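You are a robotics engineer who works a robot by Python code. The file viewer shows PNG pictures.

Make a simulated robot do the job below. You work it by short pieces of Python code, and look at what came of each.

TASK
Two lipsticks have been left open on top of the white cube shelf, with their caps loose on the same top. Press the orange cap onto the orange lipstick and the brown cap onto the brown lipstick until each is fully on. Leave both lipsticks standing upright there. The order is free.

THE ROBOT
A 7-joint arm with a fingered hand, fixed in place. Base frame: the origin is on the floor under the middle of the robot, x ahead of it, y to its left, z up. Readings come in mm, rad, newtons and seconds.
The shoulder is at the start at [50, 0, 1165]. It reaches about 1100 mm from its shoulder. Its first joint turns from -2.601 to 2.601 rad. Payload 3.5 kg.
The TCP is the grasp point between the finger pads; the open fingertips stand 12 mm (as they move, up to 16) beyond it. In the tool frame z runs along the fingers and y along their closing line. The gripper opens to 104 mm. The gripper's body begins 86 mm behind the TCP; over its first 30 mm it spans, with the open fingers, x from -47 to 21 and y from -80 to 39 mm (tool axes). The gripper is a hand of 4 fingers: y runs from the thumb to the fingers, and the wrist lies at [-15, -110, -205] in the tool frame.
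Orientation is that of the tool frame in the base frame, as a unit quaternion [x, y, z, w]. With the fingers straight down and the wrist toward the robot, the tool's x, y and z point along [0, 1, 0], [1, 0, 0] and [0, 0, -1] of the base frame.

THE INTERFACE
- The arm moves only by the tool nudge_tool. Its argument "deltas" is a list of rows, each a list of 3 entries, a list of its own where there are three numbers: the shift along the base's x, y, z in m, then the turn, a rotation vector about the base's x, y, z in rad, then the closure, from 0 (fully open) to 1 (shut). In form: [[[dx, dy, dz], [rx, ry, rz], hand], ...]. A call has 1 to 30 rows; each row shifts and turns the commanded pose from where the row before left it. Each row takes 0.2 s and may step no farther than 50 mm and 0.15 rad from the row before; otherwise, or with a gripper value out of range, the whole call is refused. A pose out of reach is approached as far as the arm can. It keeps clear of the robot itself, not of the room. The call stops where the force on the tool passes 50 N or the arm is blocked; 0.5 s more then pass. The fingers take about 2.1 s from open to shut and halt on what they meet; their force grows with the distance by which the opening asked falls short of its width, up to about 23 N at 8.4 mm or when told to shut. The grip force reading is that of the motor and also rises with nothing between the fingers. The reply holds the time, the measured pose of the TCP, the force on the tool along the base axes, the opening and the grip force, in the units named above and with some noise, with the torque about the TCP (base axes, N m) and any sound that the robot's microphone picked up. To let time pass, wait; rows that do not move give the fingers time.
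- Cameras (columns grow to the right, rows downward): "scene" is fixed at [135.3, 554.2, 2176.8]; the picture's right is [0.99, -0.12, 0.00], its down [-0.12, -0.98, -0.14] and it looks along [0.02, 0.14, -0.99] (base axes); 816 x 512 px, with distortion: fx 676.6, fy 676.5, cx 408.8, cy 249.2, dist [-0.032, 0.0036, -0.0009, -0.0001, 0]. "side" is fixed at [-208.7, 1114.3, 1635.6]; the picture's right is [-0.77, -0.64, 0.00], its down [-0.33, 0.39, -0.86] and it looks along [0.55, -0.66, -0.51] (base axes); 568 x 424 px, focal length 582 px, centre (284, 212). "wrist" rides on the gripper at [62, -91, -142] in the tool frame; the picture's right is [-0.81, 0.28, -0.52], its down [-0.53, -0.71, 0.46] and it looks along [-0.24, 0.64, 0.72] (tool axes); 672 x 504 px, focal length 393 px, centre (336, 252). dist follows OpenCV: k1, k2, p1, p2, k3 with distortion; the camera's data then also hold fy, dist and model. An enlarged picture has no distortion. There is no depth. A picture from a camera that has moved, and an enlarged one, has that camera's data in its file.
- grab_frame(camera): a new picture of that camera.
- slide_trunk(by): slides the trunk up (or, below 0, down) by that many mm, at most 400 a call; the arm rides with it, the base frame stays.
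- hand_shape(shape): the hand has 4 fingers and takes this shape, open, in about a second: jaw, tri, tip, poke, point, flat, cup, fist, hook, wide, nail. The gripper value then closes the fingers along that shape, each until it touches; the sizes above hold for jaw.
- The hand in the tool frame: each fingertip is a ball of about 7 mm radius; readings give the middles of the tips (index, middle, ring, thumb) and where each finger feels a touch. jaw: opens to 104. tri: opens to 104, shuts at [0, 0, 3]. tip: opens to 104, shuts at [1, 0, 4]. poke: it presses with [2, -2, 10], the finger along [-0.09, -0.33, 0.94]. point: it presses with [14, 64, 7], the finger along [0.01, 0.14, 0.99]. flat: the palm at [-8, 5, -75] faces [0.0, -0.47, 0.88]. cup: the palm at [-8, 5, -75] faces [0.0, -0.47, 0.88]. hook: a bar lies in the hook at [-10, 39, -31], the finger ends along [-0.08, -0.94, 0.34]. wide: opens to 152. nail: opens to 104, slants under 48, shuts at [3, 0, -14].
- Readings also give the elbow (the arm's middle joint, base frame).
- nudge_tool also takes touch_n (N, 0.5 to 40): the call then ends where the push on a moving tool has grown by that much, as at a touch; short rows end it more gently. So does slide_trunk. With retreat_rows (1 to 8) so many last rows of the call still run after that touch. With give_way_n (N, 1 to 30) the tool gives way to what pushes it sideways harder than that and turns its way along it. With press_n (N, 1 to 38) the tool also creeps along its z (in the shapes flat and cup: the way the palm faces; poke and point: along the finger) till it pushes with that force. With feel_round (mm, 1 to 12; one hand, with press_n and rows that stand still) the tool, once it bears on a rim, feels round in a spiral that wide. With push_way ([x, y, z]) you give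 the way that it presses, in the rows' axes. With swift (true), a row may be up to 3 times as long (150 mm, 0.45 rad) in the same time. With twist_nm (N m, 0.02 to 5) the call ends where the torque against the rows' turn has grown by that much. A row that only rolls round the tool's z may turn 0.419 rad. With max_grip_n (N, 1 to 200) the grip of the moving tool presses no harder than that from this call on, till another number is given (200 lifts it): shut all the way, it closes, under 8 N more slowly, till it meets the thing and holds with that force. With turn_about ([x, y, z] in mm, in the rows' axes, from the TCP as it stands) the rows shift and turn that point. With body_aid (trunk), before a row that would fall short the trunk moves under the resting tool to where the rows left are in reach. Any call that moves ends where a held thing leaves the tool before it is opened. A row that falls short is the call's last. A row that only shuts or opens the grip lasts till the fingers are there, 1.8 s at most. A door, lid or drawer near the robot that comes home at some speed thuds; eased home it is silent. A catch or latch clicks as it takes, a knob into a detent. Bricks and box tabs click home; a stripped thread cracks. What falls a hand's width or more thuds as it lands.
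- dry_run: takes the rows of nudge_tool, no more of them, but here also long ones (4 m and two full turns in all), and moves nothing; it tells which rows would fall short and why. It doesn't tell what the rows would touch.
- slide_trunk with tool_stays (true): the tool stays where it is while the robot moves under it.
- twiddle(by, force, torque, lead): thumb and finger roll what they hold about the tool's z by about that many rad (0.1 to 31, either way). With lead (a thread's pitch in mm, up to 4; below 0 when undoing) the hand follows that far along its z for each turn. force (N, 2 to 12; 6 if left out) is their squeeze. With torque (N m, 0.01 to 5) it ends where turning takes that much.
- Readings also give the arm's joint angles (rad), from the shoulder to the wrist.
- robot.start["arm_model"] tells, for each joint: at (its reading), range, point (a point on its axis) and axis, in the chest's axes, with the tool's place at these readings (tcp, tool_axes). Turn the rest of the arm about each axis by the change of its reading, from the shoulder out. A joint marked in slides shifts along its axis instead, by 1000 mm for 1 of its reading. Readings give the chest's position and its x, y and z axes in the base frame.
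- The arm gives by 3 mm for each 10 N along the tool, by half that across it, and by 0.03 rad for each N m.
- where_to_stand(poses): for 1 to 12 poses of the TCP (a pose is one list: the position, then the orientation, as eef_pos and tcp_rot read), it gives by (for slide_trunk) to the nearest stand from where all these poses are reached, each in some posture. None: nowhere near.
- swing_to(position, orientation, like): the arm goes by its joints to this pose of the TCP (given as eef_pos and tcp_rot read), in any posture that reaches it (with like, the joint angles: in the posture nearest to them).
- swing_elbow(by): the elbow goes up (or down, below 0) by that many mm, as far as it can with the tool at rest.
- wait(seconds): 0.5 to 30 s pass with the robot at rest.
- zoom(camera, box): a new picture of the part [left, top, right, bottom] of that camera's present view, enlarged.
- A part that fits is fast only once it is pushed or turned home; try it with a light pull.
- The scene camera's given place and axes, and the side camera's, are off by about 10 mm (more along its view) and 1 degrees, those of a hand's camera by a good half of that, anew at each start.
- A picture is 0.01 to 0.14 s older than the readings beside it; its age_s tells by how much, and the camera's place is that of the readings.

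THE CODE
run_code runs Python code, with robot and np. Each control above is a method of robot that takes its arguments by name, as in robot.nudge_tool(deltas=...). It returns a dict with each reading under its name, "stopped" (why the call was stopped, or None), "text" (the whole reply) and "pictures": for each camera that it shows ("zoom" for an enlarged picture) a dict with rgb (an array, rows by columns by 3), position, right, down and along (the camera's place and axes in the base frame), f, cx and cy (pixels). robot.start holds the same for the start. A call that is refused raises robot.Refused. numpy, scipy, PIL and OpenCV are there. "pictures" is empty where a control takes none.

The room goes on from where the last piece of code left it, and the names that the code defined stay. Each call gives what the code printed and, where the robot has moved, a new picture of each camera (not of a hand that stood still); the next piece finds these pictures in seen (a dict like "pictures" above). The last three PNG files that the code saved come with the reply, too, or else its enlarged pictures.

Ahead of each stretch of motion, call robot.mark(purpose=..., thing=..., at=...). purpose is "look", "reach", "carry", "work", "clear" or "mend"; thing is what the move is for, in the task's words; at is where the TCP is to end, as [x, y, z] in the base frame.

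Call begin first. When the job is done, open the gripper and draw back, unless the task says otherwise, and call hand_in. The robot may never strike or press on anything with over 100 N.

Request:
begin()

```text
The code runs in /workdir/runs/start0.
time: 0.0
eef_pos: [752.8, 231.2, 1253.0]
tcp_rot: [0.707, 0.707, 0.0, 0.0]
ft_force: [0.3, -0.6, -0.4]
torque: [0.02, -0.01, -0.01]
grip_width: 103.8
grip_force: 0.1
shape: jaw
fingertips: [[6.4, 57.3, 3.5], [-10.4, 59.3, 4.2], [-28.5, 59.1, 0.3], [-0.3, -59.2, 2.1]]
joint angles: [-0.349, 2.005, 0.148, 0.148, -0.211, -1.395, 0.321]
elbow: [559.3, 184.2, 1416.6]
trunk travel left (down, up): [-650.0, 60.0]
chest position: [-0.7, 2.0, 1165.0]
chest axes: [[1.0, 0.0, 0.0003], [0.0, 1.0, -0.0007], [-0.0003, 0.0007, 1.0]]
at 0 s; pictures: scene, wrist, side
```

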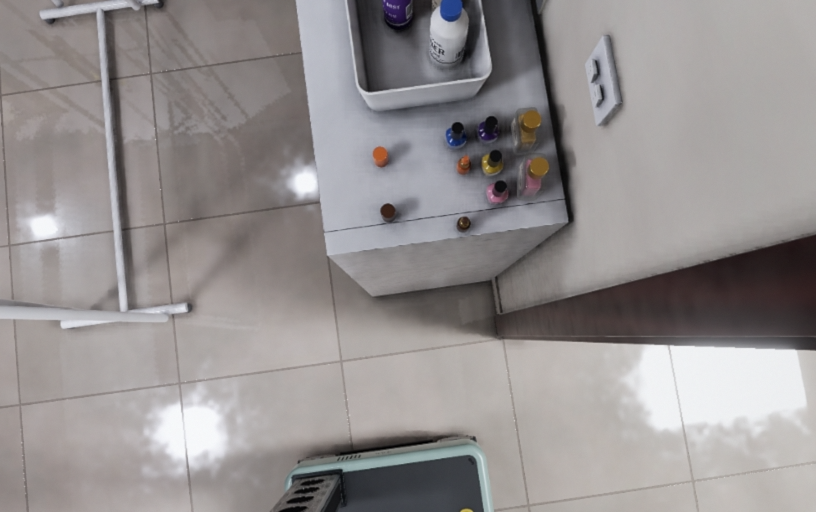

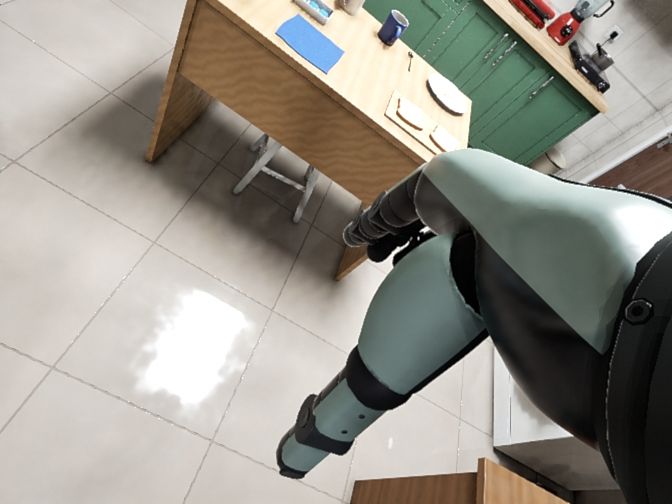

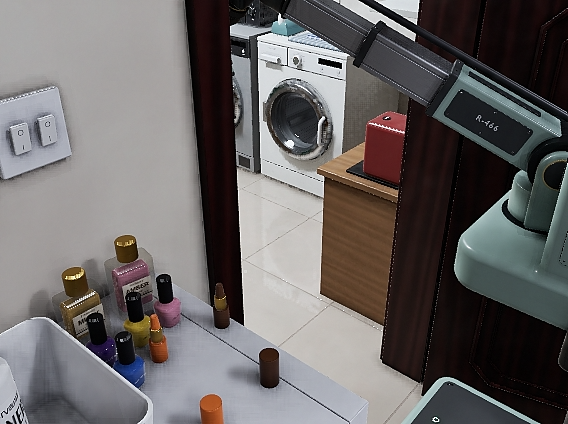

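```python
import numpy as np, json
from PIL import Image
print({k:(v if k!='pictures' else None) for k,v in robot.start.items()})
for k,p in robot.start['pictures'].items():
    print(k,{a:b for a,b in p.items() if a!='rgb'})
z1=robot.zoom(camera='scene',box=[350,100,570,250])
z2=robot.zoom(camera='side',box=[40,220,320,424])
for z in (z1,z2):
    p=z['pictures']['zoom']; print({a:b for a,b in p.items() if a!='rgb'},p['rgb'].shape)
Image.fromarray(z1['pictures']['zoom']['rgb']).save('z1.png')
Image.fromarray(z2['pictures']['zoom']['rgb']).save('z2.png')
```

```text
{'stopped': None, 'text': 'time: 0.0\neef_pos: [752.8, 231.2, 1253.0]\ntcp_rot: [0.707, 0.707, 0.0, 0.0]\nft_force: [0.3, -0.6, -0.4]\ntorque: [0.02, -0.01, -0.01]\ngrip_width: 103.8\ngrip_force: 0.1\nshape: jaw\nfingertips: [[6.4, 57.3, 3.5], [-10.4, 59.3, 4.2], [-28.5, 59.1, 0.3], [-0.3, -59.2, 2.1]]\njoint angles: [-0.349, 2.005, 0.148, 0.148, -0.211, -1.395, 0.321]\nelbow: [559.3, 184.2, 1416.6]\ntrunk travel left (down, up): [-650.0, 60.0]\nchest position: [-0.7, 2.0, 1165.0]\nchest axes: [[1.0, 0.0, 0.0003], [0.0, 1.0, -0.0007], [-0.0003, 0.0007, 1.0]]', 'time': 0.0, 'eef_pos': [752.8, 231.2, 1253.0], 'tcp_rot': [0.707, 0.707, 0.0, 0.0], 'ft_force': [0.3, -0.6, -0.4], 'torque': [0.02, -0.01, -0.01], 'grip_width': 103.8, 'grip_force': 0.1, 'shape': 'jaw', 'fingertips': [[6.4, 57.3, 3.5], [-10.4, 59.3, 4.2], [-28.5, 59.1, 0.3], [-0.3, -59.2, 2.1]], 'joint angles': [-0.349, 2.005, 0.148, 0.148, -0.211, -1.395, 0.321], 'elbow': [559.3, 184.2, 1416.6], 'trunk travel left (down, up)': [-650.0, 60.0], 'chest position': [-0.7, 2.0, 1165.0], 'chest axes': [[1.0, 0.0, 0.0003], [0.0, 1.0, -0.0007], [-0.0003, 0.0007, 1.0]], 'pictures': None, 'arm_model': {'at': [-0.34976, 2.00626, 0.148, 0.148, -0.21101, -1.39417,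 0.32114], 'range': [[-2.56563, 2.56563], [0.66323, 2.40855], [0.0, 0.24435], [0.0, 0.24435], [-2.86234, 2.86234], [-2.00713, 2.00713], [-3.00197, 3.00197]], 'point': [[50.3, -0.8, -129.4], [50.3, -0.9, 0.6], [414.9, 132.0, 181.1], [558.0, 184.1, 252.0], [558.0, 184.1, 252.0], [643.1, 215.2, 294.2], [682.2, 215.2, 242.3]], 'axis': [[-0.0003, 0.0007, -1.0], [0.3427, -0.9394, -0.0008], [0.8519, 0.3104, 0.4218], [0.8519, 0.3104, 0.4218], [0.8519, 0.3104, 0.4218], [0.2522, -0.949, 0.1891], [0.6016, 0.0007, -0.7988]], 'slides': [False, False, True, True, False, False, False], 'tcp': [753.5, 230.3, 88.9], 'tool_axes': [[0.0, 1.0, 0.0008], [1.0, 0.0, -0.0002], [-0.0002, 0.0008, -1.0]]}}
scene {'position': array([ 135.3,  554.2, 2176.8]), 'right': array([ 0.9927, -0.1205,  0.    ]), 'down': array([-0.1193, -0.983 , -0.1398]), 'along': array([ 0.0168,  0.1387, -0.9902]), 'f': 676.6, 'cx': 408.8, 'cy': 249.2, 'fy': 676.5, 'dist': array([-0.032 ,  0.0036, -0.0009, -0.0001,  0.    ]), 'model': 'radial', 'age_s': 0.122}
wrist {'position': array([ 663.6,  295.7, 1397. ]), 'right': array([ 0.2774, -0.8091,  0.518 ]), 'down': array([-0.7134, -0.5346, -0.4531]), 'along': array([ 0.6436, -0.2439, -0.7254]), 'f': 393.3, 'cx': 336.0, 'cy': 252.0, 'age_s': 0.119}
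side {'position': array([-208.7, 1114.3, 1635.6]), 'right': array([-0.7661, -0.6427,  0.    ]), 'down': array([-0.3265,  0.3892, -0.8613]), 'along': array([ 0.5536, -0.6599, -0.508 ]), 'f': 582.5, 'cx': 284.0, 'cy': 212.0, 'age_s': 0.114}
{'position': array([ 135.3,  554.2, 2176.8]), 'right': array([ 0.9927, -0.1205,  0.    ]), 'down': array([-0.1193, -0.983 , -0.1398]), 'along': array([ 0.0168,  0.1387, -0.9902]), 'f': 2293.0, 'cx': 233.6, 'cy': 507.0, 'age_s': 0.122} (510, 816, 3)
{'position': array([-208.7, 1114.3, 1635.6]), 'right': array([-0.7661, -0.6427,  0.    ]), 'down': array([-0.3265,  0.3892, -0.8613]), 'along': array([ 0.5536, -0.6599, -0.508 ]), 'f': 1181.6, 'cx': 495.0, 'cy': -6.1, 'age_s': 0.114} (424, 568, 3)
at 0 s; pictures: z1.png, z2.png
```

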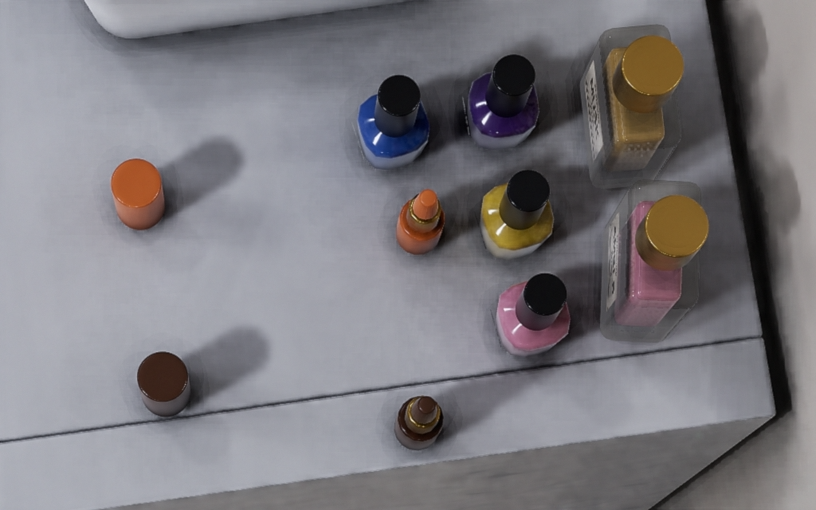

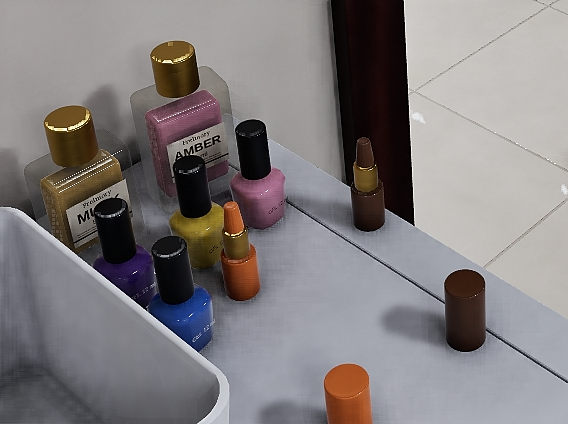

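```python
import cv2
def Z(cam,box,name=None):
    p=robot.zoom(camera=cam,box=box)['pictures']['zoom']
    if name: Image.fromarray(p['rgb']).save(name)
    return p
def ray(p,u,v):
    if 'dist' in p and p.get('dist') is not None:
        K=np.array([[p['f'],0,p['cx']],[0,p.get('fy',p['f']),p['cy']],[0,0,1]])
        x,y=cv2.undistortPoints(np.array([[[u,v]]],float),K,np.array(p['dist'],float))[0,0]
    else:
        x,y=(u-p['cx'])/p['f'],(v-p['cy'])/p['f']
    d=np.array(p['along'])+x*np.array(p['right'])+y*np.array(p['down'])
    return np.array(p['position'],float),d/np.linalg.norm(d)
def tri(*rs):
    A=np.zeros((3,3));b=np.zeros(3)
    for o,d in rs:
        M=np.eye(3)-np.outer(d,d);A+=M;b+=M@o
    x=np.linalg.solve(A,b)
    return x,[np.linalg.norm((np.eye(3)-np.outer(d,d))@(x-o)) for o,d in rs]
def proj(p,X):
    d=np.array(X,float)-p['position'];z=d@p['along']
    return np.array([p['cx']+p['f']*(d@p['right'])/z,p['cy']+p['f']*(d@p['down'])/z])
def onz(p,u,v,z):
    o,d=ray(p,u,v);return o+d*(z-o[2])/d[2]
sA=Z('side',[110,300,210,375],'sA.png')
sB=Z('side',[190,270,290,345],'sB.png')
sC=Z('side',[185,340,297,424],'sC.png')
```

```text
at 0 s; pictures: sA.png, sB.png, sC.png
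```

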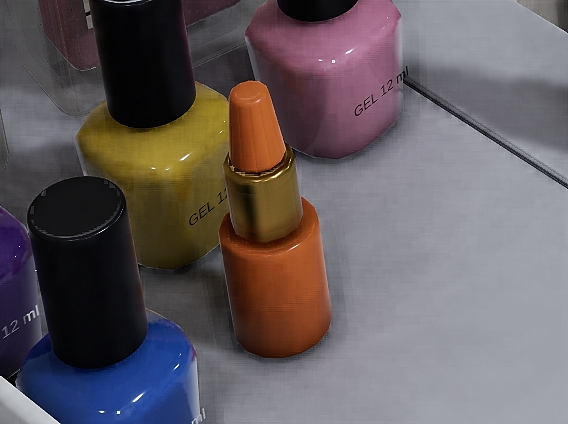

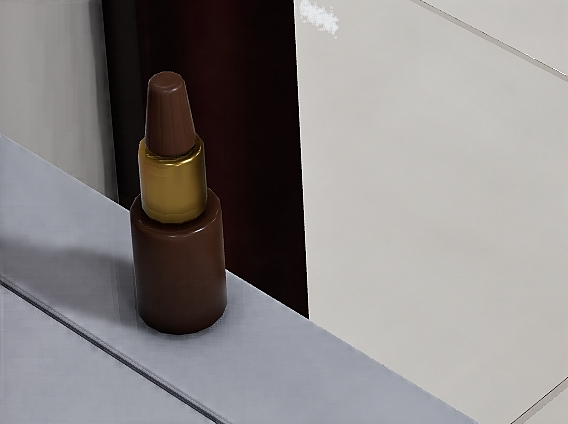

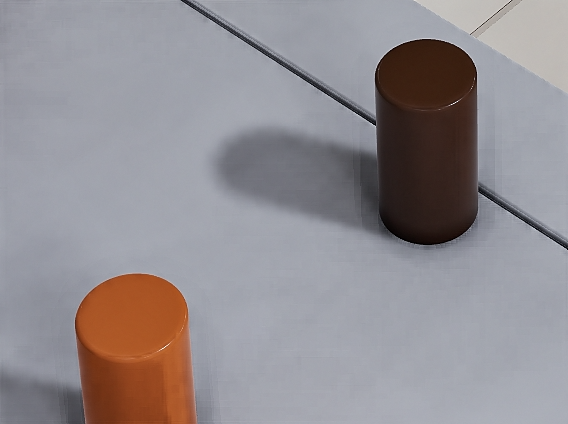

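```python
tA=Z('scene',[410,110,546,195],'tA.png')
tB=Z('scene',[360,160,496,245],'tB.png')
tC=Z('scene',[320,110,456,195],'tC.png')
```

```text
at 0 s; pictures: tA.png, tB.png, tC.png
```

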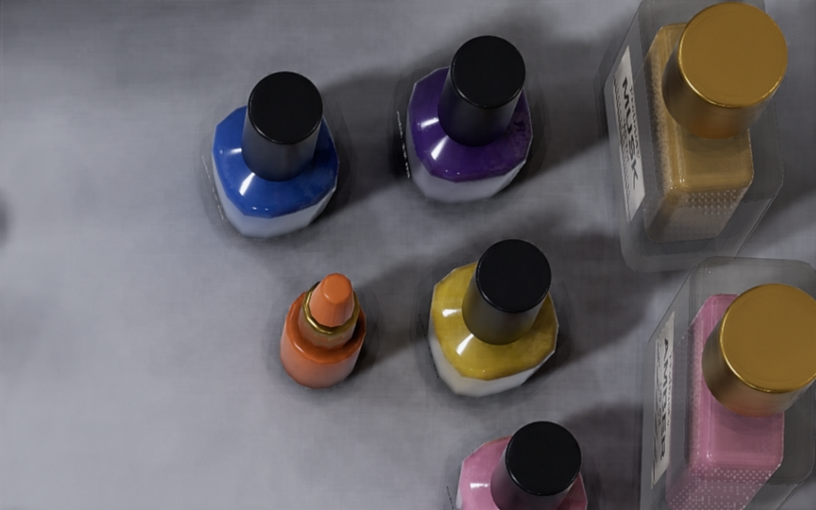

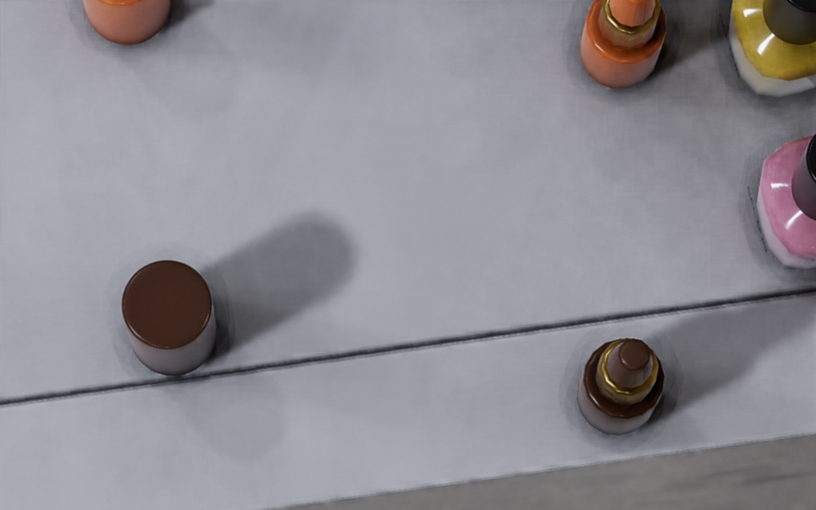

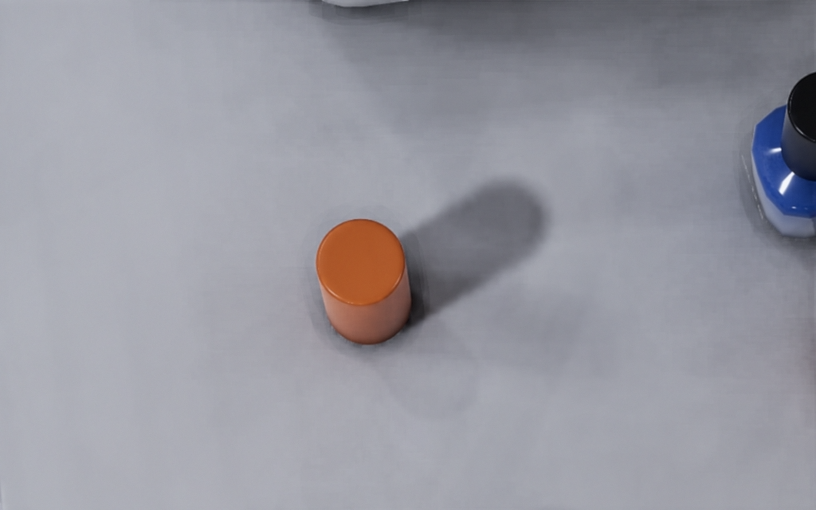

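```python
np.set_printoptions(precision=1,suppress=True)
S0=robot.start['pictures']['side'];T0=robot.start['pictures']['scene']
zs=z2['pictures']['zoom'];zt=z1['pictures']['zoom']
obs={'ocap':((sC,132,316),(tC,360,262)),'bcap':((sC,426,75),(tB,167,304)),
'otip':((sA,249,91),(tA,337,286)),'btip':((sB,166,79),(tB,633,353)),
'blue':((sA,77,207),(tA,285,107)),'yellow':((zs,189,163),(tA,513,275)),'pink':((zs,251,128),(tA,543,458)),'purple':((zs,113,207),(tA,488,71)),
'musk':((zs,68,119),(tA,734,54)),'amber':((zs,173,52),(tA,773,338))}
P={}
for k,(a,b) in obs.items():
    x,e=tri(ray(*a),ray(*b));P[k]=x;print(k,x,np.array(e))
# diam
for k,p,w in (('ocap',sC,113),('bcap',sC,102),('ocap',tC,88),('bcap',tB,89),('otip',sA,99),('btip',sB,93)):
    print(k,w*((P[k]-p['position'])@p['along'])/p['f'])
# heights along the vertical
def zat(p,X,u,v):
    o,d=ray(p,u,v); t=((X[:2]-o[:2])@d[:2])/(d[:2]@d[:2]); return o+t*d
print('bcap bottom',zat(sC,P['bcap'],429,210))
print('b bottom',zat(sB,P['btip'],181,303),'shoulder',zat(sB,P['btip'],176,205),'collar',zat(sB,P['btip'],171,145))
print('o bottom',zat(sA,P['otip'],283,325),'shoulder',zat(sA,P['otip'],269,223),'collar',zat(sA,P['otip'],260,158))
```

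```text
ocap [ 121.9  846.2 1161.8] [5.6 5.6]
bcap [ 122.6  755.6 1160.6] [6.5 6.5]
otip [ 249.5  815.4 1187.5] [7.2 7.2]
btip [ 235.5  723.1 1186.8] [7.5 7.5]
blue [ 242.6  861.9 1192.4] [6.6 6.6]
yellow [ 292.8  811.1 1193.3] [7.4 7.4]
pink [ 293.5  763.9 1191.8] [7.8 7.8]
purple [ 293.8  863.6 1193.6] [7.7 7.7]
musk [ 349.4  851.2 1222. ] [7.9 7.9]
amber [ 345.6  777.1 1233.2] [7.8 7.8]
ocap 23.08646678839414
bcap 22.94699743639431
ocap 22.719736447163346
bcap 22.682558470471026
otip 20.399888843504197
btip 20.675961755001932
bcap bottom [ 117.8  751.2 1116.6]
b bottom [ 230.8  717.9 1119.2] shoulder [ 230.5  717.5 1148.5] collar [ 230.7  717.7 1165.9]
o bottom [ 245.7  809.8 1118.4] shoulder [ 245.6  809.7 1147.9] collar [ 245.6  809.6 1166. ]
at 0 s; pictures: none, as the robot has not moved
```

```python
from scipy.spatial.transform import Rotation as R
for n,(u,v,z) in {'jamb a':(497,337,0),'jamb b':(497,315,0),'wall':(493,280,0),'shelf corner wall':(568,222,1117),'shelf corner':(328,254,1117),'tray bottom':(375,110,1117),'tray bottom2':(475,96,1117)}.items():
    print(n,onz(T0,u,v,z))
print('jamb top line',[onz(T0,815,349,z) for z in (1300,1500,1600,1700)])
print('tray rim corner',tri(ray(T0,483,78),ray(S0,38,318)),tri(ray(T0,366,93),ray(S0,151,405)))
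print('switch',tri(ray(T0,600,95),ray(S0,47,130)))
def Rz(th): # tool y at azimuth th, fingers down
    y=np.array([np.cos(th),np.sin(th),0]);z=np.array([0,0,-1.]);x=np.cross(y,z)
    return R.from_matrix(np.c_[x,y,z])
def ease(n):
    t=np.linspace(0,1,n+1); 
    v=np.minimum(1,np.minimum((np.arange(n)+.7)/3,(n-np.arange(n)-.3)/3)); s=np.r_[0,np.cumsum(v)]; return s/s[-1]
def bez(C,t):
    C=[np.array(c,float) for c in C]
    while len(C)>1: C=[(1-t)*a+t*b for a,b in zip(C[:-1],C[1:])]
    return C[0]
def curve(C,n):
    ts=np.linspace(0,1,400);X=np.array([bez(C,t) for t in ts]);L=np.r_[0,np.cumsum(np.linalg.norm(np.diff(X,axis=0),axis=1))]
    s=ease(n);return np.array([[np.interp(a*L[-1],L,X[:,i]) for i in range(3)] for a in s]),s
C=[[752.8,231.2,1253],[330,250,1253],[150,370,1258],[128,660,1250]]
X,s=curve(C,24)
th=s*np.pi/2
rows=[[list((X[i+1]-X[i])/1000),[0,0,th[i+1]-th[i]],0.45*min(1,s[i+1]*1.3)] for i in range(24)]
print(max(np.linalg.norm(r[0]) for r in rows),max(r[1][2] for r in rows))
box=np.array([[x,y,0] for x in (-50,30) for y in (-80,0,76)]+[[95,-60,0],[95,-130,0],[-65,-160,0],[35,-160,0]])
for x,t in zip(X,th):
    W=x+Rz(t).apply(box); d=np.hypot(np.maximum(0,410-W[:,0]),np.maximum(0,535-W[:,1])).min()
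    print(x,round(np.degrees(t)),round(d))
print(robot.dry_run(deltas=rows)['text'])
```

```text
jamb a [417.8 543.8   0. ]
jamb b [427.5 613.3   0. ]
wall [430.1 726.5   0. ]
shelf corner wall [ 410.4  715.5 1117. ]
shelf corner [  25.5  710.4 1117. ]
tray bottom [ 126.2  936.9 1117. ]
tray bottom2 [ 291.4  941.  1117. ]
jamb top line [array([ 657.7,  483.3, 1300. ]), array([ 538.5,  499.5, 1500. ]), array([ 479. ,  507.6, 1600. ]), array([ 419.4,  515.7, 1700. ])]
tray rim corner (array([ 288.4,  922.9, 1233.1]), [np.float64(1.8485293753305785), np.float64(1.848529375330604)]) (array([ 113.5,  920.1, 1229.2]), [np.float64(4.890351726177061), np.float64(4.89035172617711)])
switch (array([ 399.5,  819.9, 1382.9]), [np.float64(8.188761375527246), np.float64(8.1887613755271)])
0.03975101433944908 0.07340169751378034
[ 752.8  231.2 1253. ] 0 209
[ 743.5  231.6 1253. ] 1 209
[ 721.   232.8 1253. ] 3 211
[ 685.3  235.2 1253. ] 7 213
[ 645.7  238.7 1253.1] 11 215
[ 606.2  243.  1253.2] 16 217
[ 566.9  248.5 1253.3] 20 217
[ 527.7  255.2 1253.5] 24 217
[ 488.8  263.3 1253.6] 28 209
[ 450.2  273.  1253.8] 32 196
[ 412.3  284.8 1254. ] 37 181
[ 375.   298.7 1254.2] 41 164
[ 338.9  315.2 1254.3] 45 150
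[ 304.2  334.7 1254.5] 49 146
[ 271.6  357.3 1254.5] 53 153
[ 241.6  383.3 1254.5] 58 143
[ 214.7  412.6 1254.4] 62 140
[ 191.6  444.9 1254.2] 66 148
[ 172.3  479.7 1253.8] 70 165
[ 156.9  516.3 1253.2] 74 185
[ 145.1  554.2 1252.5] 79 201
[ 136.5  593.  1251.7] 83 214
[ 131.1  628.4 1250.8] 87 225
[ 128.8  650.8 1250.3] 89 224
[ 128.  660. 1250.] 90 220
every row is in reach
fingertips at the last pose, as now bent (base frame): [[122.0, 718.0, 1247.0], [139.0, 719.0, 1246.0], [156.0, 719.0, 1250.0], [128.0, 601.0, 1248.0]]
at 0 s; pictures: scene, wrist, side
```

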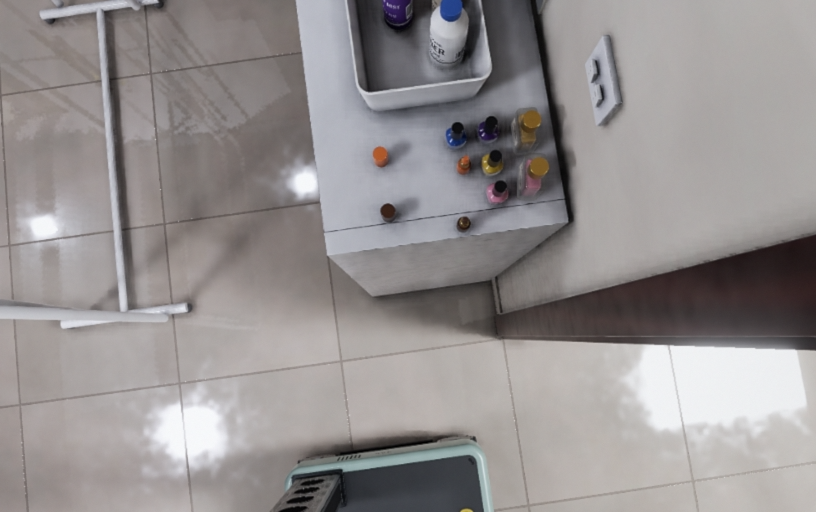

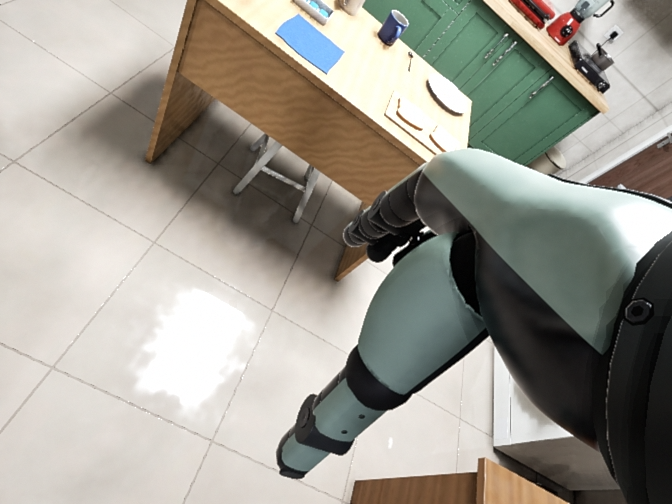

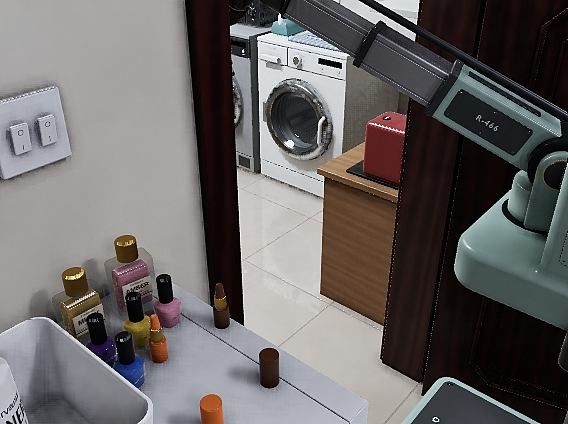

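```python
def show(r): print(r['text'])
robot.mark(purpose='reach',thing='brown cap',at=[122,755,1152])
r=robot.hand_shape(shape='tri');show(r)
r=robot.nudge_tool(deltas=rows);show(r)
cmd={'p':X[-1].copy(),'R':Rz(np.pi/2),'g':0.45}
```

```text
time: 0.9
eef_pos: [752.9, 231.0, 1252.9]
tcp_rot: [0.707, 0.707, -0.001, 0.0]
ft_force: [0.7, -0.1, 1.2]
torque: [0.02, 0.01, -0.01]
grip_width: 101.8
grip_force: 0.1
shape: tri
fingertips: [[8.6, 57.9, 2.9], [-8.3, 59.3, 3.7], [-24.9, -7.8, -49.9], [-0.3, -59.2, 2.1]]
joint angles: [-0.349, 2.005, 0.148, 0.148, -0.211, -1.395, 0.321]
elbow: [559.3, 184.2, 1416.6]
trunk travel left (down, up): [-650.0, 60.0]
chest position: [-0.7, 2.0, 1165.0]
chest axes: [[1.0, 0.0, 0.0002], [0.0, 1.0, -0.0007], [-0.0002, 0.0007, 1.0]]
time: 7.0
eef_pos: [128.5, 660.9, 1250.5]
tcp_rot: [-0.001, 1.0, -0.001, -0.002]
ft_force: [0.3, 0.1, 0.5]
torque: [-0.03, 0.0, 0.0]
grip_width: 57.4
grip_force: 0.2
shape: tri
fingertips: [[8.5, 35.7, 4.3], [-9.4, 36.2, 4.0], [-25.0, -7.7, -55.5], [-0.1, -37.0, 2.5]]
joint angles: [-1.398, 2.053, 0.115, 0.115, 0.11, -1.419, -0.157]
elbow: [131.7, 461.5, 1411.1]
joints allow a turn about the tool's z of: [1.571, -0.873]
trunk travel left (down, up): [-650.0, 60.0]
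chest position: [-1.6, 0.8, 1164.2]
chest axes: [[1.0, 0.0, 0.0009], [0.0, 1.0, -0.0013], [-0.0009, 0.0013, 1.0]]
at 7 s; pictures: scene, wrist, side
```

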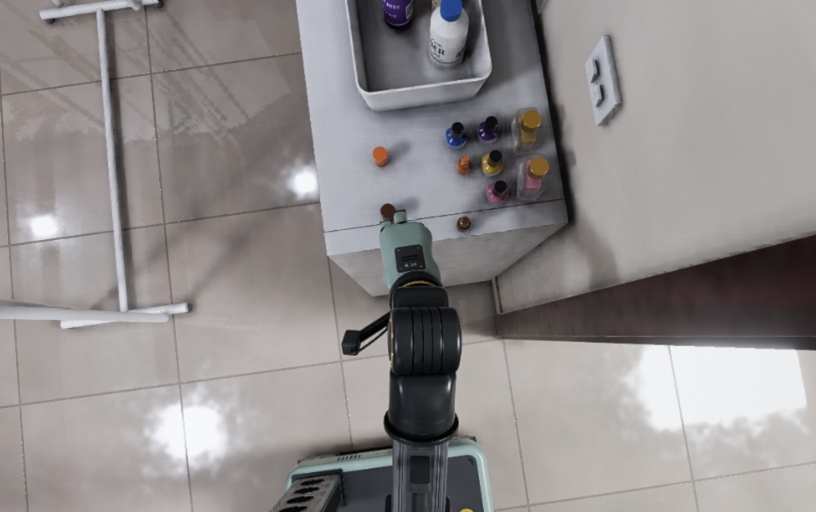

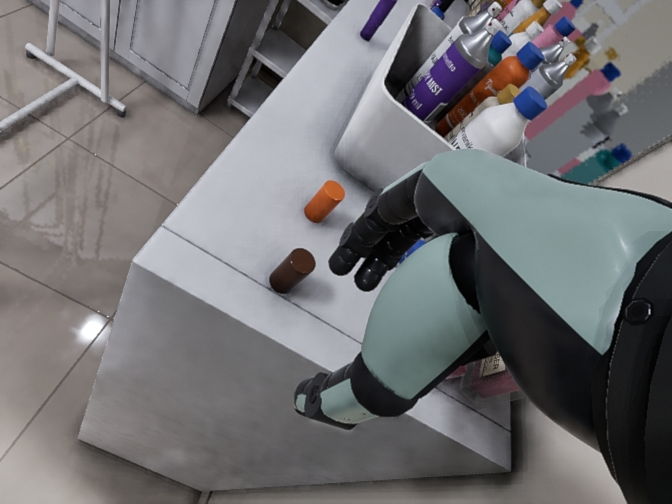

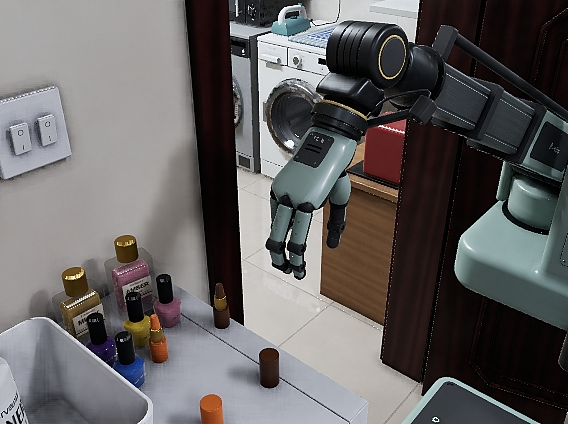

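```python
r1=r
w1=Z('wrist',[250,170,418,296],'w1.png')
h1=Z('side',[255,215,355,290],'h1.png')
f1=Z('wrist',[280,230,413,330],'f1.png')
print({a:b for a,b in w1.items() if a!='rgb'})
def tips(r):
    return np.array(r['eef_pos'])+R.from_quat(r['tcp_rot']).apply(np.array(r['fingertips']))
for t in tips(r1): print(t,proj(h1,t),proj(f1,t))
print(proj(w1,P['ocap']),proj(w1,P['bcap']))
```

```text
{'position': array([  69. ,  571.4, 1394.1]), 'right': array([0.8, 0.3, 0.5]), 'down': array([ 0.5, -0.7, -0.5]), 'along': array([ 0.2,  0.6, -0.7]), 'f': 1573.2, 'cx': 344.0, 'cy': 328.0, 'age_s': 0.119}
[ 119.9  696.6 1246.2] [249.3 312.3] [287.5 161.9]
[ 137.8  697.1 1246.4] [178.5 278.8] [430.6 248.6]
[ 153.7  653.4 1305.9] [256.3 -84.5] [954.7 499.5]
[ 128.7  623.9 1248.1] [429.4 135.5] [131.  891.9]
[347.2  55.4] [214.9 345.8]
at 7 s; pictures: w1.png, h1.png, f1.png
```

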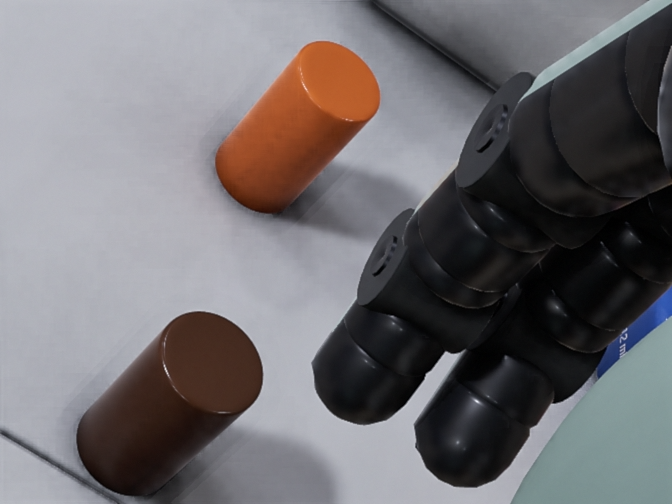

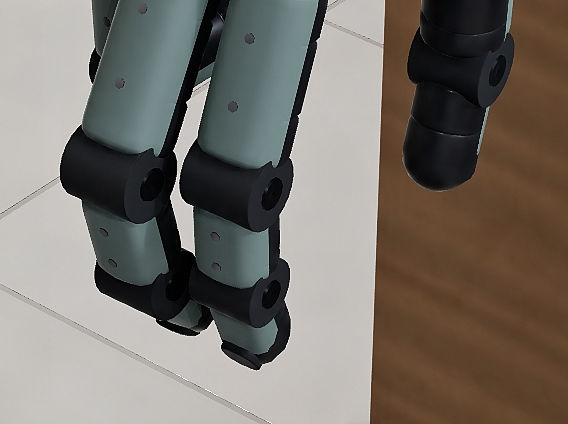

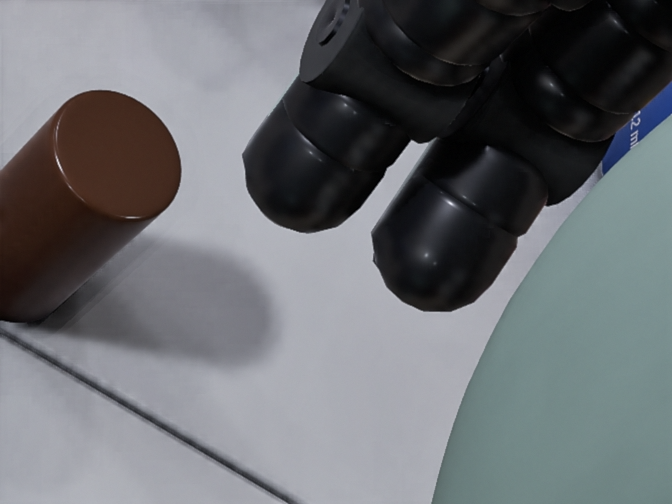

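```python
from scipy.optimize import least_squares
np.set_printoptions(precision=2,suppress=True)
for i in range(3):
    g=robot.grab_frame(camera='wrist');p=g['pictures']['wrist'];print(p['position'],np.round(p['along'],4).tolist(),g.get('eef_pos'))
def camof(p):
    q=np.array(p['position'])
    if np.linalg.norm(q-S0['position'])<1: return 0
    if np.linalg.norm(q-T0['position'])<1: return 1
    return 2
def corr(p,c):
    k=camof(p);v=c[6*k:6*k+6];M=np.c_[p['right'],p['down'],p['along']]
    q=dict(p);q['position']=p['position']+M@v[:3];M2=M@R.from_rotvec(v[3:]/1000).as_matrix()
    q['right'],q['down'],q['along']=M2.T;return q
OBS=[] # (name,pic,u,v,sigma_px)
for k,(a,b) in obs.items():
    sg=1.5 if k in('ocap','bcap','otip','btip','blue') else 2.5
    OBS+= [(k,*a,sg),(k,*b,sg)]
OBS+=[('ocap',w1,339.5,81.5,2),('bcap',w1,212.5,363,2)]
T1=tips(r1)
KN=[(T1[3],h1,439,155,4),(T1[0],h1,254,332,6),(T1[0],f1,307,170,8),(T1[1],f1,438,248,8)]
def BA():
    names=sorted({o[0] for o in OBS})
    def res(x):
        c=x[:18];Q=dict(zip(names,x[18:].reshape(-1,3)))
        out=list(c/np.array([6,6,10,11,11,11]*2+[3.5,3.5,5,6,6,6]))
        for n,p,u,v,s in OBS: out+=list((proj(corr(p,c),Q[n])-[u,v])/s)
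        for Xk,p,u,v,s in KN: out+=list((proj(corr(p,c),Xk)-[u,v])/s)
        for a,b in (('ocap','bcap'),('otip','btip'),('blue','yellow'),('blue','pink'),('blue','purple')): out.append((Q[a][2]-Q[b][2])/0.3)
        return np.array(out)
    x0=np.r_[np.zeros(18),np.concatenate([P[n] for n in names])]
    s=least_squares(res,x0);cov=np.linalg.inv(s.jac.T@s.jac);sd=np.sqrt(np.diag(cov))
    print('cost',2*s.cost,len(s.fun)-len(x0));print(s.x[:18].reshape(3,6))
    Q=dict(zip(names,s.x[18:].reshape(-1,3)))
    for i,n in enumerate(names):print(n,Q[n],sd[18+3*i:21+3*i])
    return s.x[:18],Q,s
CC,Q,sol=BA()
```

```text
[  69.   571.4 1394.1] [0.2386, 0.6427, -0.7281] None
[  69.   571.4 1394.1] [0.2386, 0.6427, -0.7281] None
[  69.   571.4 1394.1] [0.2386, 0.6427, -0.7281] None
cost 12.490377019435988 27
[[ 3.66 -2.12  3.4   2.05 -7.95 -4.  ]
 [-1.56  2.43  3.69 -7.81 -5.29 13.82]
 [-1.93 -0.18 -8.96  3.15  1.01  1.62]]
amber [ 343.49  770.7  1232.23] [2.31 1.76 2.49]
bcap [ 120.54  749.74 1162.12] [0.84 1.04 1.32]
blue [ 241.02  855.41 1191.58] [1.65 1.86 1.5 ]
btip [ 233.24  717.07 1187.29] [1.38 1.09 1.42]
musk [ 347.94  844.72 1220.3 ] [2.44 2.14 2.47]
ocap [ 120.34  839.69 1162.04] [1.09 1.62 1.35]
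otip [ 247.5   808.95 1187.21] [1.6  1.56 1.43]
pink [ 291.34  757.68 1191.58] [1.89 1.52 1.53]
purple [ 292.62  857.36 1191.61] [2.05 2.05 1.53]
yellow [ 291.06  804.67 1191.61] [1.94 1.73 1.53]
at 7 s; pictures: none, as the robot has not moved
```

```python
def go(ctrl,n,Rt=None,g=None,dry=False,tail=0,**kw):
    X,s=curve([cmd['p']]+[np.array(c,float) for c in ctrl],n)
    rv=(Rt*cmd['R'].inv()).as_rotvec() if Rt is not None else np.zeros(3)
    g1=cmd['g'] if g is None else g
    rows=[[list((X[i+1]-X[i])/1000),list(rv*(s[i+1]-s[i])),float(cmd['g']+(g1-cmd['g'])*s[i+1])] for i in range(n)]
    rows+=[[[0,0,0],[0,0,0],g1]]*tail
    if dry: return robot.dry_run(deltas=rows)
    r=robot.nudge_tool(deltas=rows,**kw)
    cmd['p']=X[-1].copy();cmd['g']=g1
    if Rt is not None: cmd['R']=Rt
    if r['stopped']: print('STOPPED',r['stopped']);cmd['p']=np.array(r['eef_pos'])
    return r
def brief(r):
    print('\n'.join(l for l in r['text'].split('\n') if not l.startswith(('joint','elbow','trunk','chest','shape'))))
r2=go([[122,745,1245],[120.5,749.7,1188]],8,g=0.52);brief(r2)
w2=Z('wrist',[240,270,408,396],'w2.png')
h2=Z('side',[225,275,345,365],'h2.png')
w2b=Z('wrist',[280,170,448,296],'w2b.png')
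T2=tips(r2)
for t in T2: print(t,proj(corr(h2,CC),t),proj(corr(w2,CC),t))
print(proj(corr(w2,CC),Q['bcap']),proj(corr(w2b,CC),Q['ocap']))
```

```text
time: 9.1
eef_pos: [120.6, 750.5, 1190.6]
tcp_rot: [-0.001, 1.0, -0.001, -0.002]
ft_force: [0.3, 0.5, 0.4]
torque: [0.01, -0.01, -0.02]
grip_width: 50.8
grip_force: 0.1
fingertips: [[8.6, 31.8, 3.5], [-7.9, 32.9, 3.7], [-25.0, -7.7, -55.5], [0.1, -32.4, 3.3]]
[ 111.92  782.28 1187.07] [139.79 391.1 ] [398.7  -24.51]
[ 128.42  783.41 1186.8 ] [ 83.83 360.96] [499.15  34.85]
[ 145.84  742.96 1246.01] [141.82  42.19] [908.56 200.22]
[ 120.55  718.09 1187.37] [293.89 228.63] [301.7  458.82]
[284.81 274.98] [294.29 216.76]
at 9 s; pictures: scene, wrist, side, w2.png, h2.png, w2b.png
```

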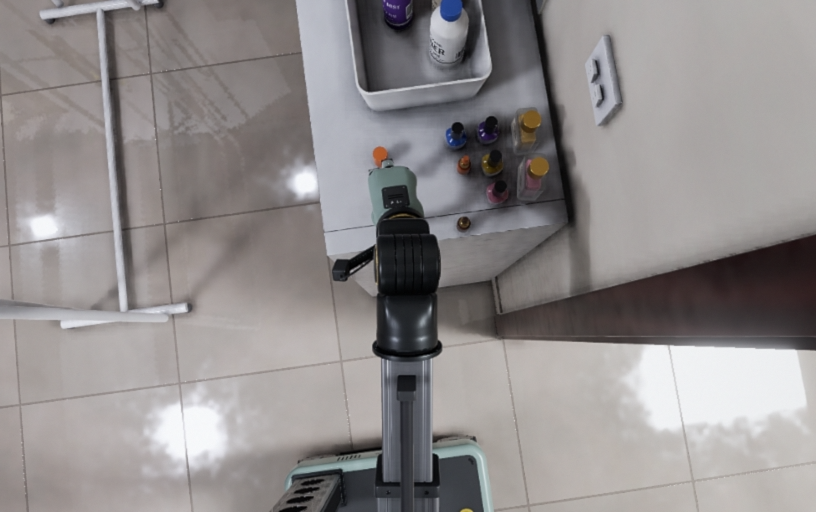

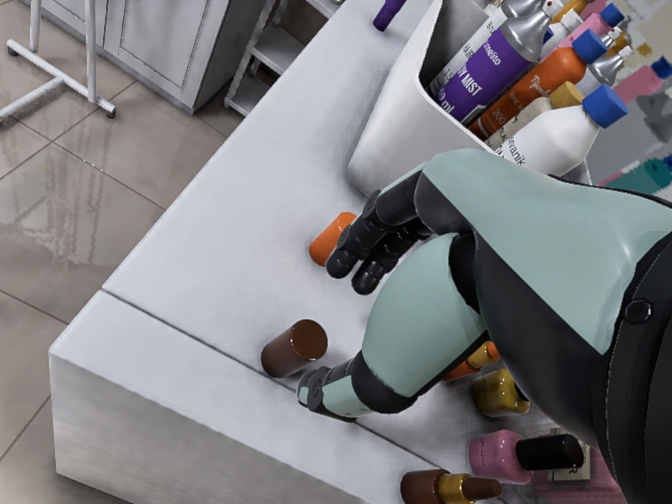

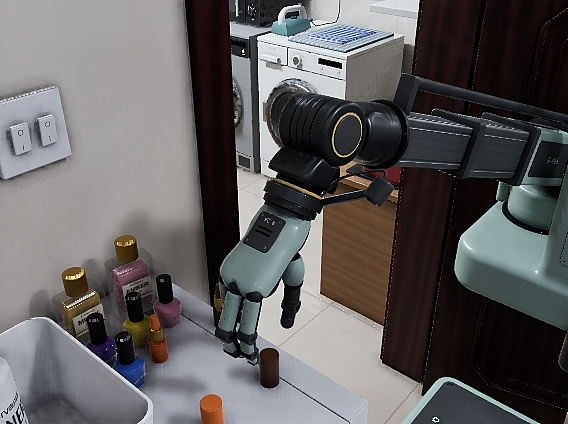

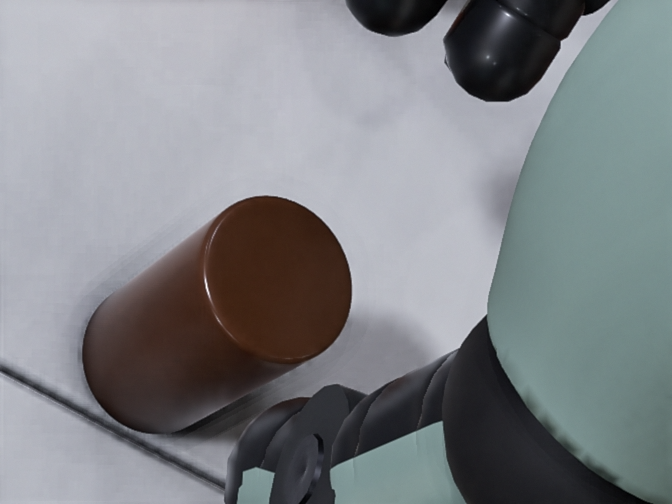

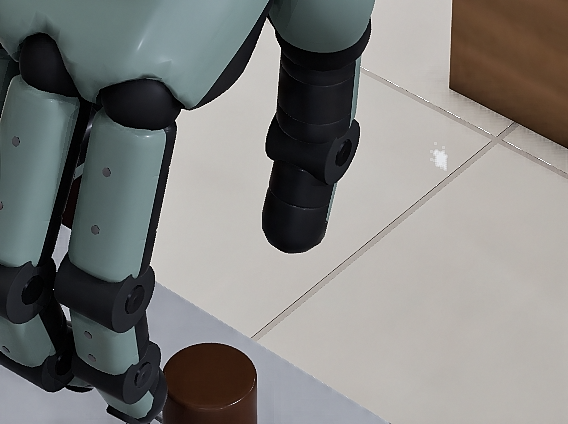

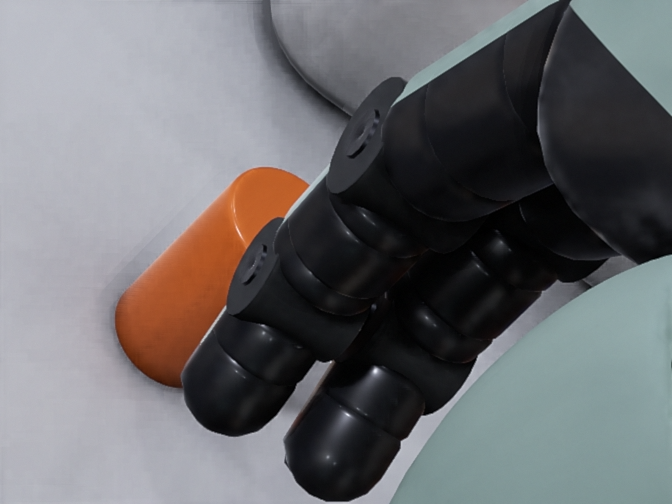

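```python
w2c=Z('wrist',[390,405,522,504],'w2c.png')
w2d=Z('wrist',[430,330,600,500],'w2d.png')
print(proj(corr(w2c,CC),Q['btip']),proj(corr(w2d,CC),Q['pink']))
g=robot.grab_frame(camera='side');print(g['text'])
print(w2['position'],np.array(r2['eef_pos'])+R.from_quat(r2['tcp_rot']).apply([62,-91,-142]))
print(w1['position'],np.array(r1['eef_pos'])+R.from_quat(r1['tcp_rot']).apply([62,-91,-142]))
W0=robot.start['pictures']['wrist'];print(R.from_quat(robot.start['tcp_rot']).inv().apply(W0['position']-robot.start['eef_pos']))
for w,r in((w1,r1),(w2,r2)):print(R.from_quat(r['tcp_rot']).inv().apply(w['position']-r['eef_pos']))
```

```text
[576.89 435.32] [528.16 363.25]
taken
[  61.3  658.9 1333.1] [  59.35  659.66 1333.03]
[  69.   571.4 1394.1] [  67.25  570.06 1392.93]
[  64.5  -89.2 -144. ]
[  60.25  -89.67 -143.18]
[  60.05  -91.77 -142.08]
at 9 s; pictures: w2c.png, w2d.png
```

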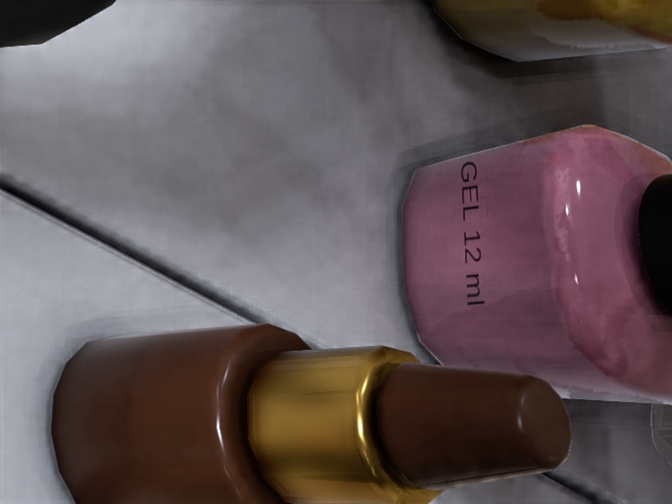

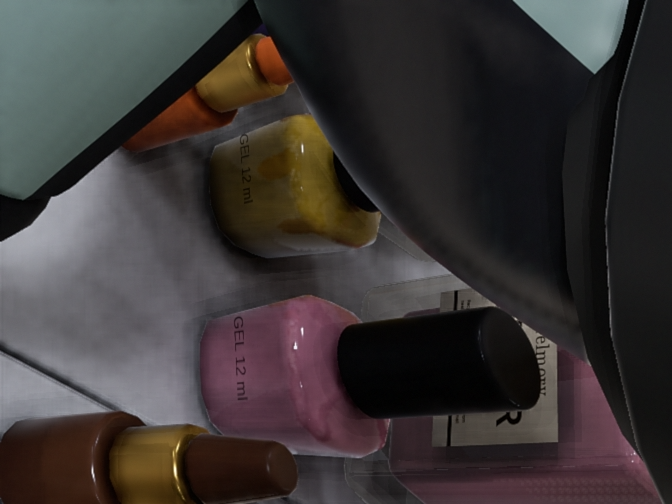

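```python
OBS+=[('bcap',w2,278,279,3),('btip',w2c,545,422,5),('pink',w2d,509,357,4)]
KN+=[(T2[3],h2,293,222,4),(T2[1],w2,499,46,8),(T2[0],w2b,234,384,8),(T2[1],w2b,339,446,8)]
CC,Q,sol=BA()
print(np.round(sol.fun,1))
for Xk,p,u,v,s in KN: print(proj(corr(p,CC),Xk)-[u,v])
# alternative: wrist camera place taken from the readings
def fromread(w,r):
    q=dict(w);q['position']=np.array(r['eef_pos'])+R.from_quat(r['tcp_rot']).apply([62,-91,-142]);return q
OBS0,KN0=OBS,KN
def alt(p):
    if camof(p)!=2:return p
    return fromread(p,r1 if p['position'][1]<600 else r2)
OBS=[(n,alt(p),u,v,s) for n,p,u,v,s in OBS0];KN=[(n,alt(p),u,v,s) for n,p,u,v,s in KN0]
CC2,Q2,sol2=BA()
for Xk,p,u,v,s in KN: print(proj(corr(p,CC2),Xk)-[u,v])
OBS,KN=OBS0,KN0
for w,r in((W0,robot.start),(w1,r1),(w2,r2)):
    print(np.round(R.from_quat(r['tcp_rot']).inv().apply(np.array([w['right'],w['down'],w['along']])),4).tolist())
```

```text
cost 21.77457077199152 41
[[  3.12  -3.15   2.64  -0.36  -7.75  -9.18]
 [ -1.79   2.68   3.87  -7.64  -5.38  10.78]
 [ -1.11  -2.37 -11.54  -3.58  -3.2   -2.1 ]]
amber [ 343.25  771.63 1230.59] [1.97 1.31 2.22]
bcap [ 120.08  749.69 1161.14] [0.58 0.62 0.97]
blue [ 240.38  856.07 1190.16] [1.32 1.23 1.09]
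btip [ 232.93  717.5  1185.98] [1.15 0.72 1.02]
musk [ 347.5   845.8  1218.59] [2.06 1.57 2.17]
ocap [ 119.57  839.89 1161.07] [0.77 1.05 1.  ]
otip [ 246.95  809.57 1185.88] [1.3  1.02 1.03]
pink [ 290.95  758.46 1190.14] [1.59 1.01 1.11]
purple [ 291.99  858.2  1190.18] [1.7  1.45 1.13]
yellow [ 290.6   805.43 1190.18] [1.63 1.23 1.13]
[ 0.5 -0.5  0.3 -0.  -0.7 -0.8 -0.3  0.4  0.4 -0.7 -0.5  1.  -0.3 -0.7
 -2.3 -0.6 -0.5 -0.4  0.5 -0.   0.4 -0.2 -0.5 -0.1 -0.1  0.2 -0.4 -0.5
 -0.5  0.2  0.   0.6  0.1  0.2  0.4 -0.   0.2 -0.5  0.   0.4  0.1  0.1
 -0.1 -0.  -0.2 -0.1 -0.7  0.2 -0.1  0.3 -0.2 -0.1 -0.1  0.1  0.2  0.
  0.  -0.1  0.3 -0.4 -0.9  0.9  0.3 -0.8  0.3  0.1  0.2  0.2  0.2 -0.7
  0.4 -0.5 -0.4  0.5  0.1  1.  -0.   0.9 -0.1 -0.8  0.6 -0.4 -0.1 -0.8
 -0.3 -0.3 -0.1  0.1 -0.1]
[ 0.94 -2.85]
[ 2.25 -2.85]
[-3.08  4.24]
[0.97 8.21]
[-0.2  3.4]
[-1.04 -6.5 ]
[ 4.81 -3.14]
[-1.04 -6.5 ]
cost 17.773623069057898 41
[[  3.26  -3.1   -1.36   0.31  -7.98  -7.67]
 [ -1.79   2.88  -1.51  -7.18  -5.3   11.16]
 [ -0.13  -0.43 -13.32   3.91   1.     1.41]]
amber [ 344.4   772.18 1231.04] [1.98 1.32 2.23]
bcap [ 120.01  750.29 1160.87] [0.59 0.63 0.97]
blue [ 241.01  857.18 1190.34] [1.33 1.24 1.09]
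btip [ 233.49  717.84 1186.03] [1.15 0.73 1.02]
musk [ 348.7   846.75 1219.  ] [2.07 1.57 2.18]
ocap [ 119.59  841.03 1160.85] [0.77 1.05 1.  ]
otip [ 247.63  810.41 1185.95] [1.3  1.02 1.03]
pink [ 291.9   758.97 1190.35] [1.59 1.02 1.11]
purple [ 292.92  859.28 1190.36] [1.71 1.46 1.13]
yellow [ 291.49  806.22 1190.36] [1.63 1.24 1.13]
[-0.11 -2.21]
[ 2.41 -3.08]
[ 1.79 -4.81]
[ 4.52 -1.63]
[0.68 2.  ]
[-4.98  1.16]
[1.5  5.23]
[-4.98  1.16]
[[-0.8091, 0.2774, -0.518], [-0.5346, -0.7134, 0.4531], [-0.2439, 0.6436, 0.7254]]
[[-0.8097, 0.2776, -0.5171], [-0.5343, -0.7133, 0.4538], [-0.2428, 0.6437, 0.7259]]
[[-0.8086, 0.2767, -0.5193], [-0.5351, -0.713, 0.4532], [-0.2449, 0.6443, 0.7245]]
at 9 s; pictures: none, as the robot has not moved
```

```python
r3=go([[120.0,748.6,1150.5]],6,g=0.67,tail=1);brief(r3)
w3=Z('wrist',[260,270,408,381],'w3.png')
h3=Z('side',[215,320,315,395],'h3.png')
T3=tips(r3);print(T3)
print(proj(corr(w3,CC),Q['bcap']),w3['position']-(np.array(r3['eef_pos'])+R.from_quat(r3['tcp_rot']).apply([62,-91,-142])))
```

```text
time: 10.6
eef_pos: [120.5, 749.5, 1150.0]
tcp_rot: [-0.001, 1.0, -0.001, -0.002]
ft_force: [-0.5, -0.1, 0.1]
torque: [-0.02, -0.01, -0.05]
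grip_width: 35.3
grip_force: 0.0
fingertips: [[9.1, 24.0, 3.8], [-8.4, 25.3, 4.5], [-25.0, -7.7, -55.5], [-0.2, -25.9, 2.0]]
[[ 111.34  773.47 1146.19]
 [ 128.83  774.81 1145.42]
 [ 145.74  741.96 1205.41]
 [ 120.74  723.6  1148.05]]
[417.91 210.98] [0.85 0.54 1.67]
at 11 s; pictures: scene, wrist, side, w3.png, h3.png
```

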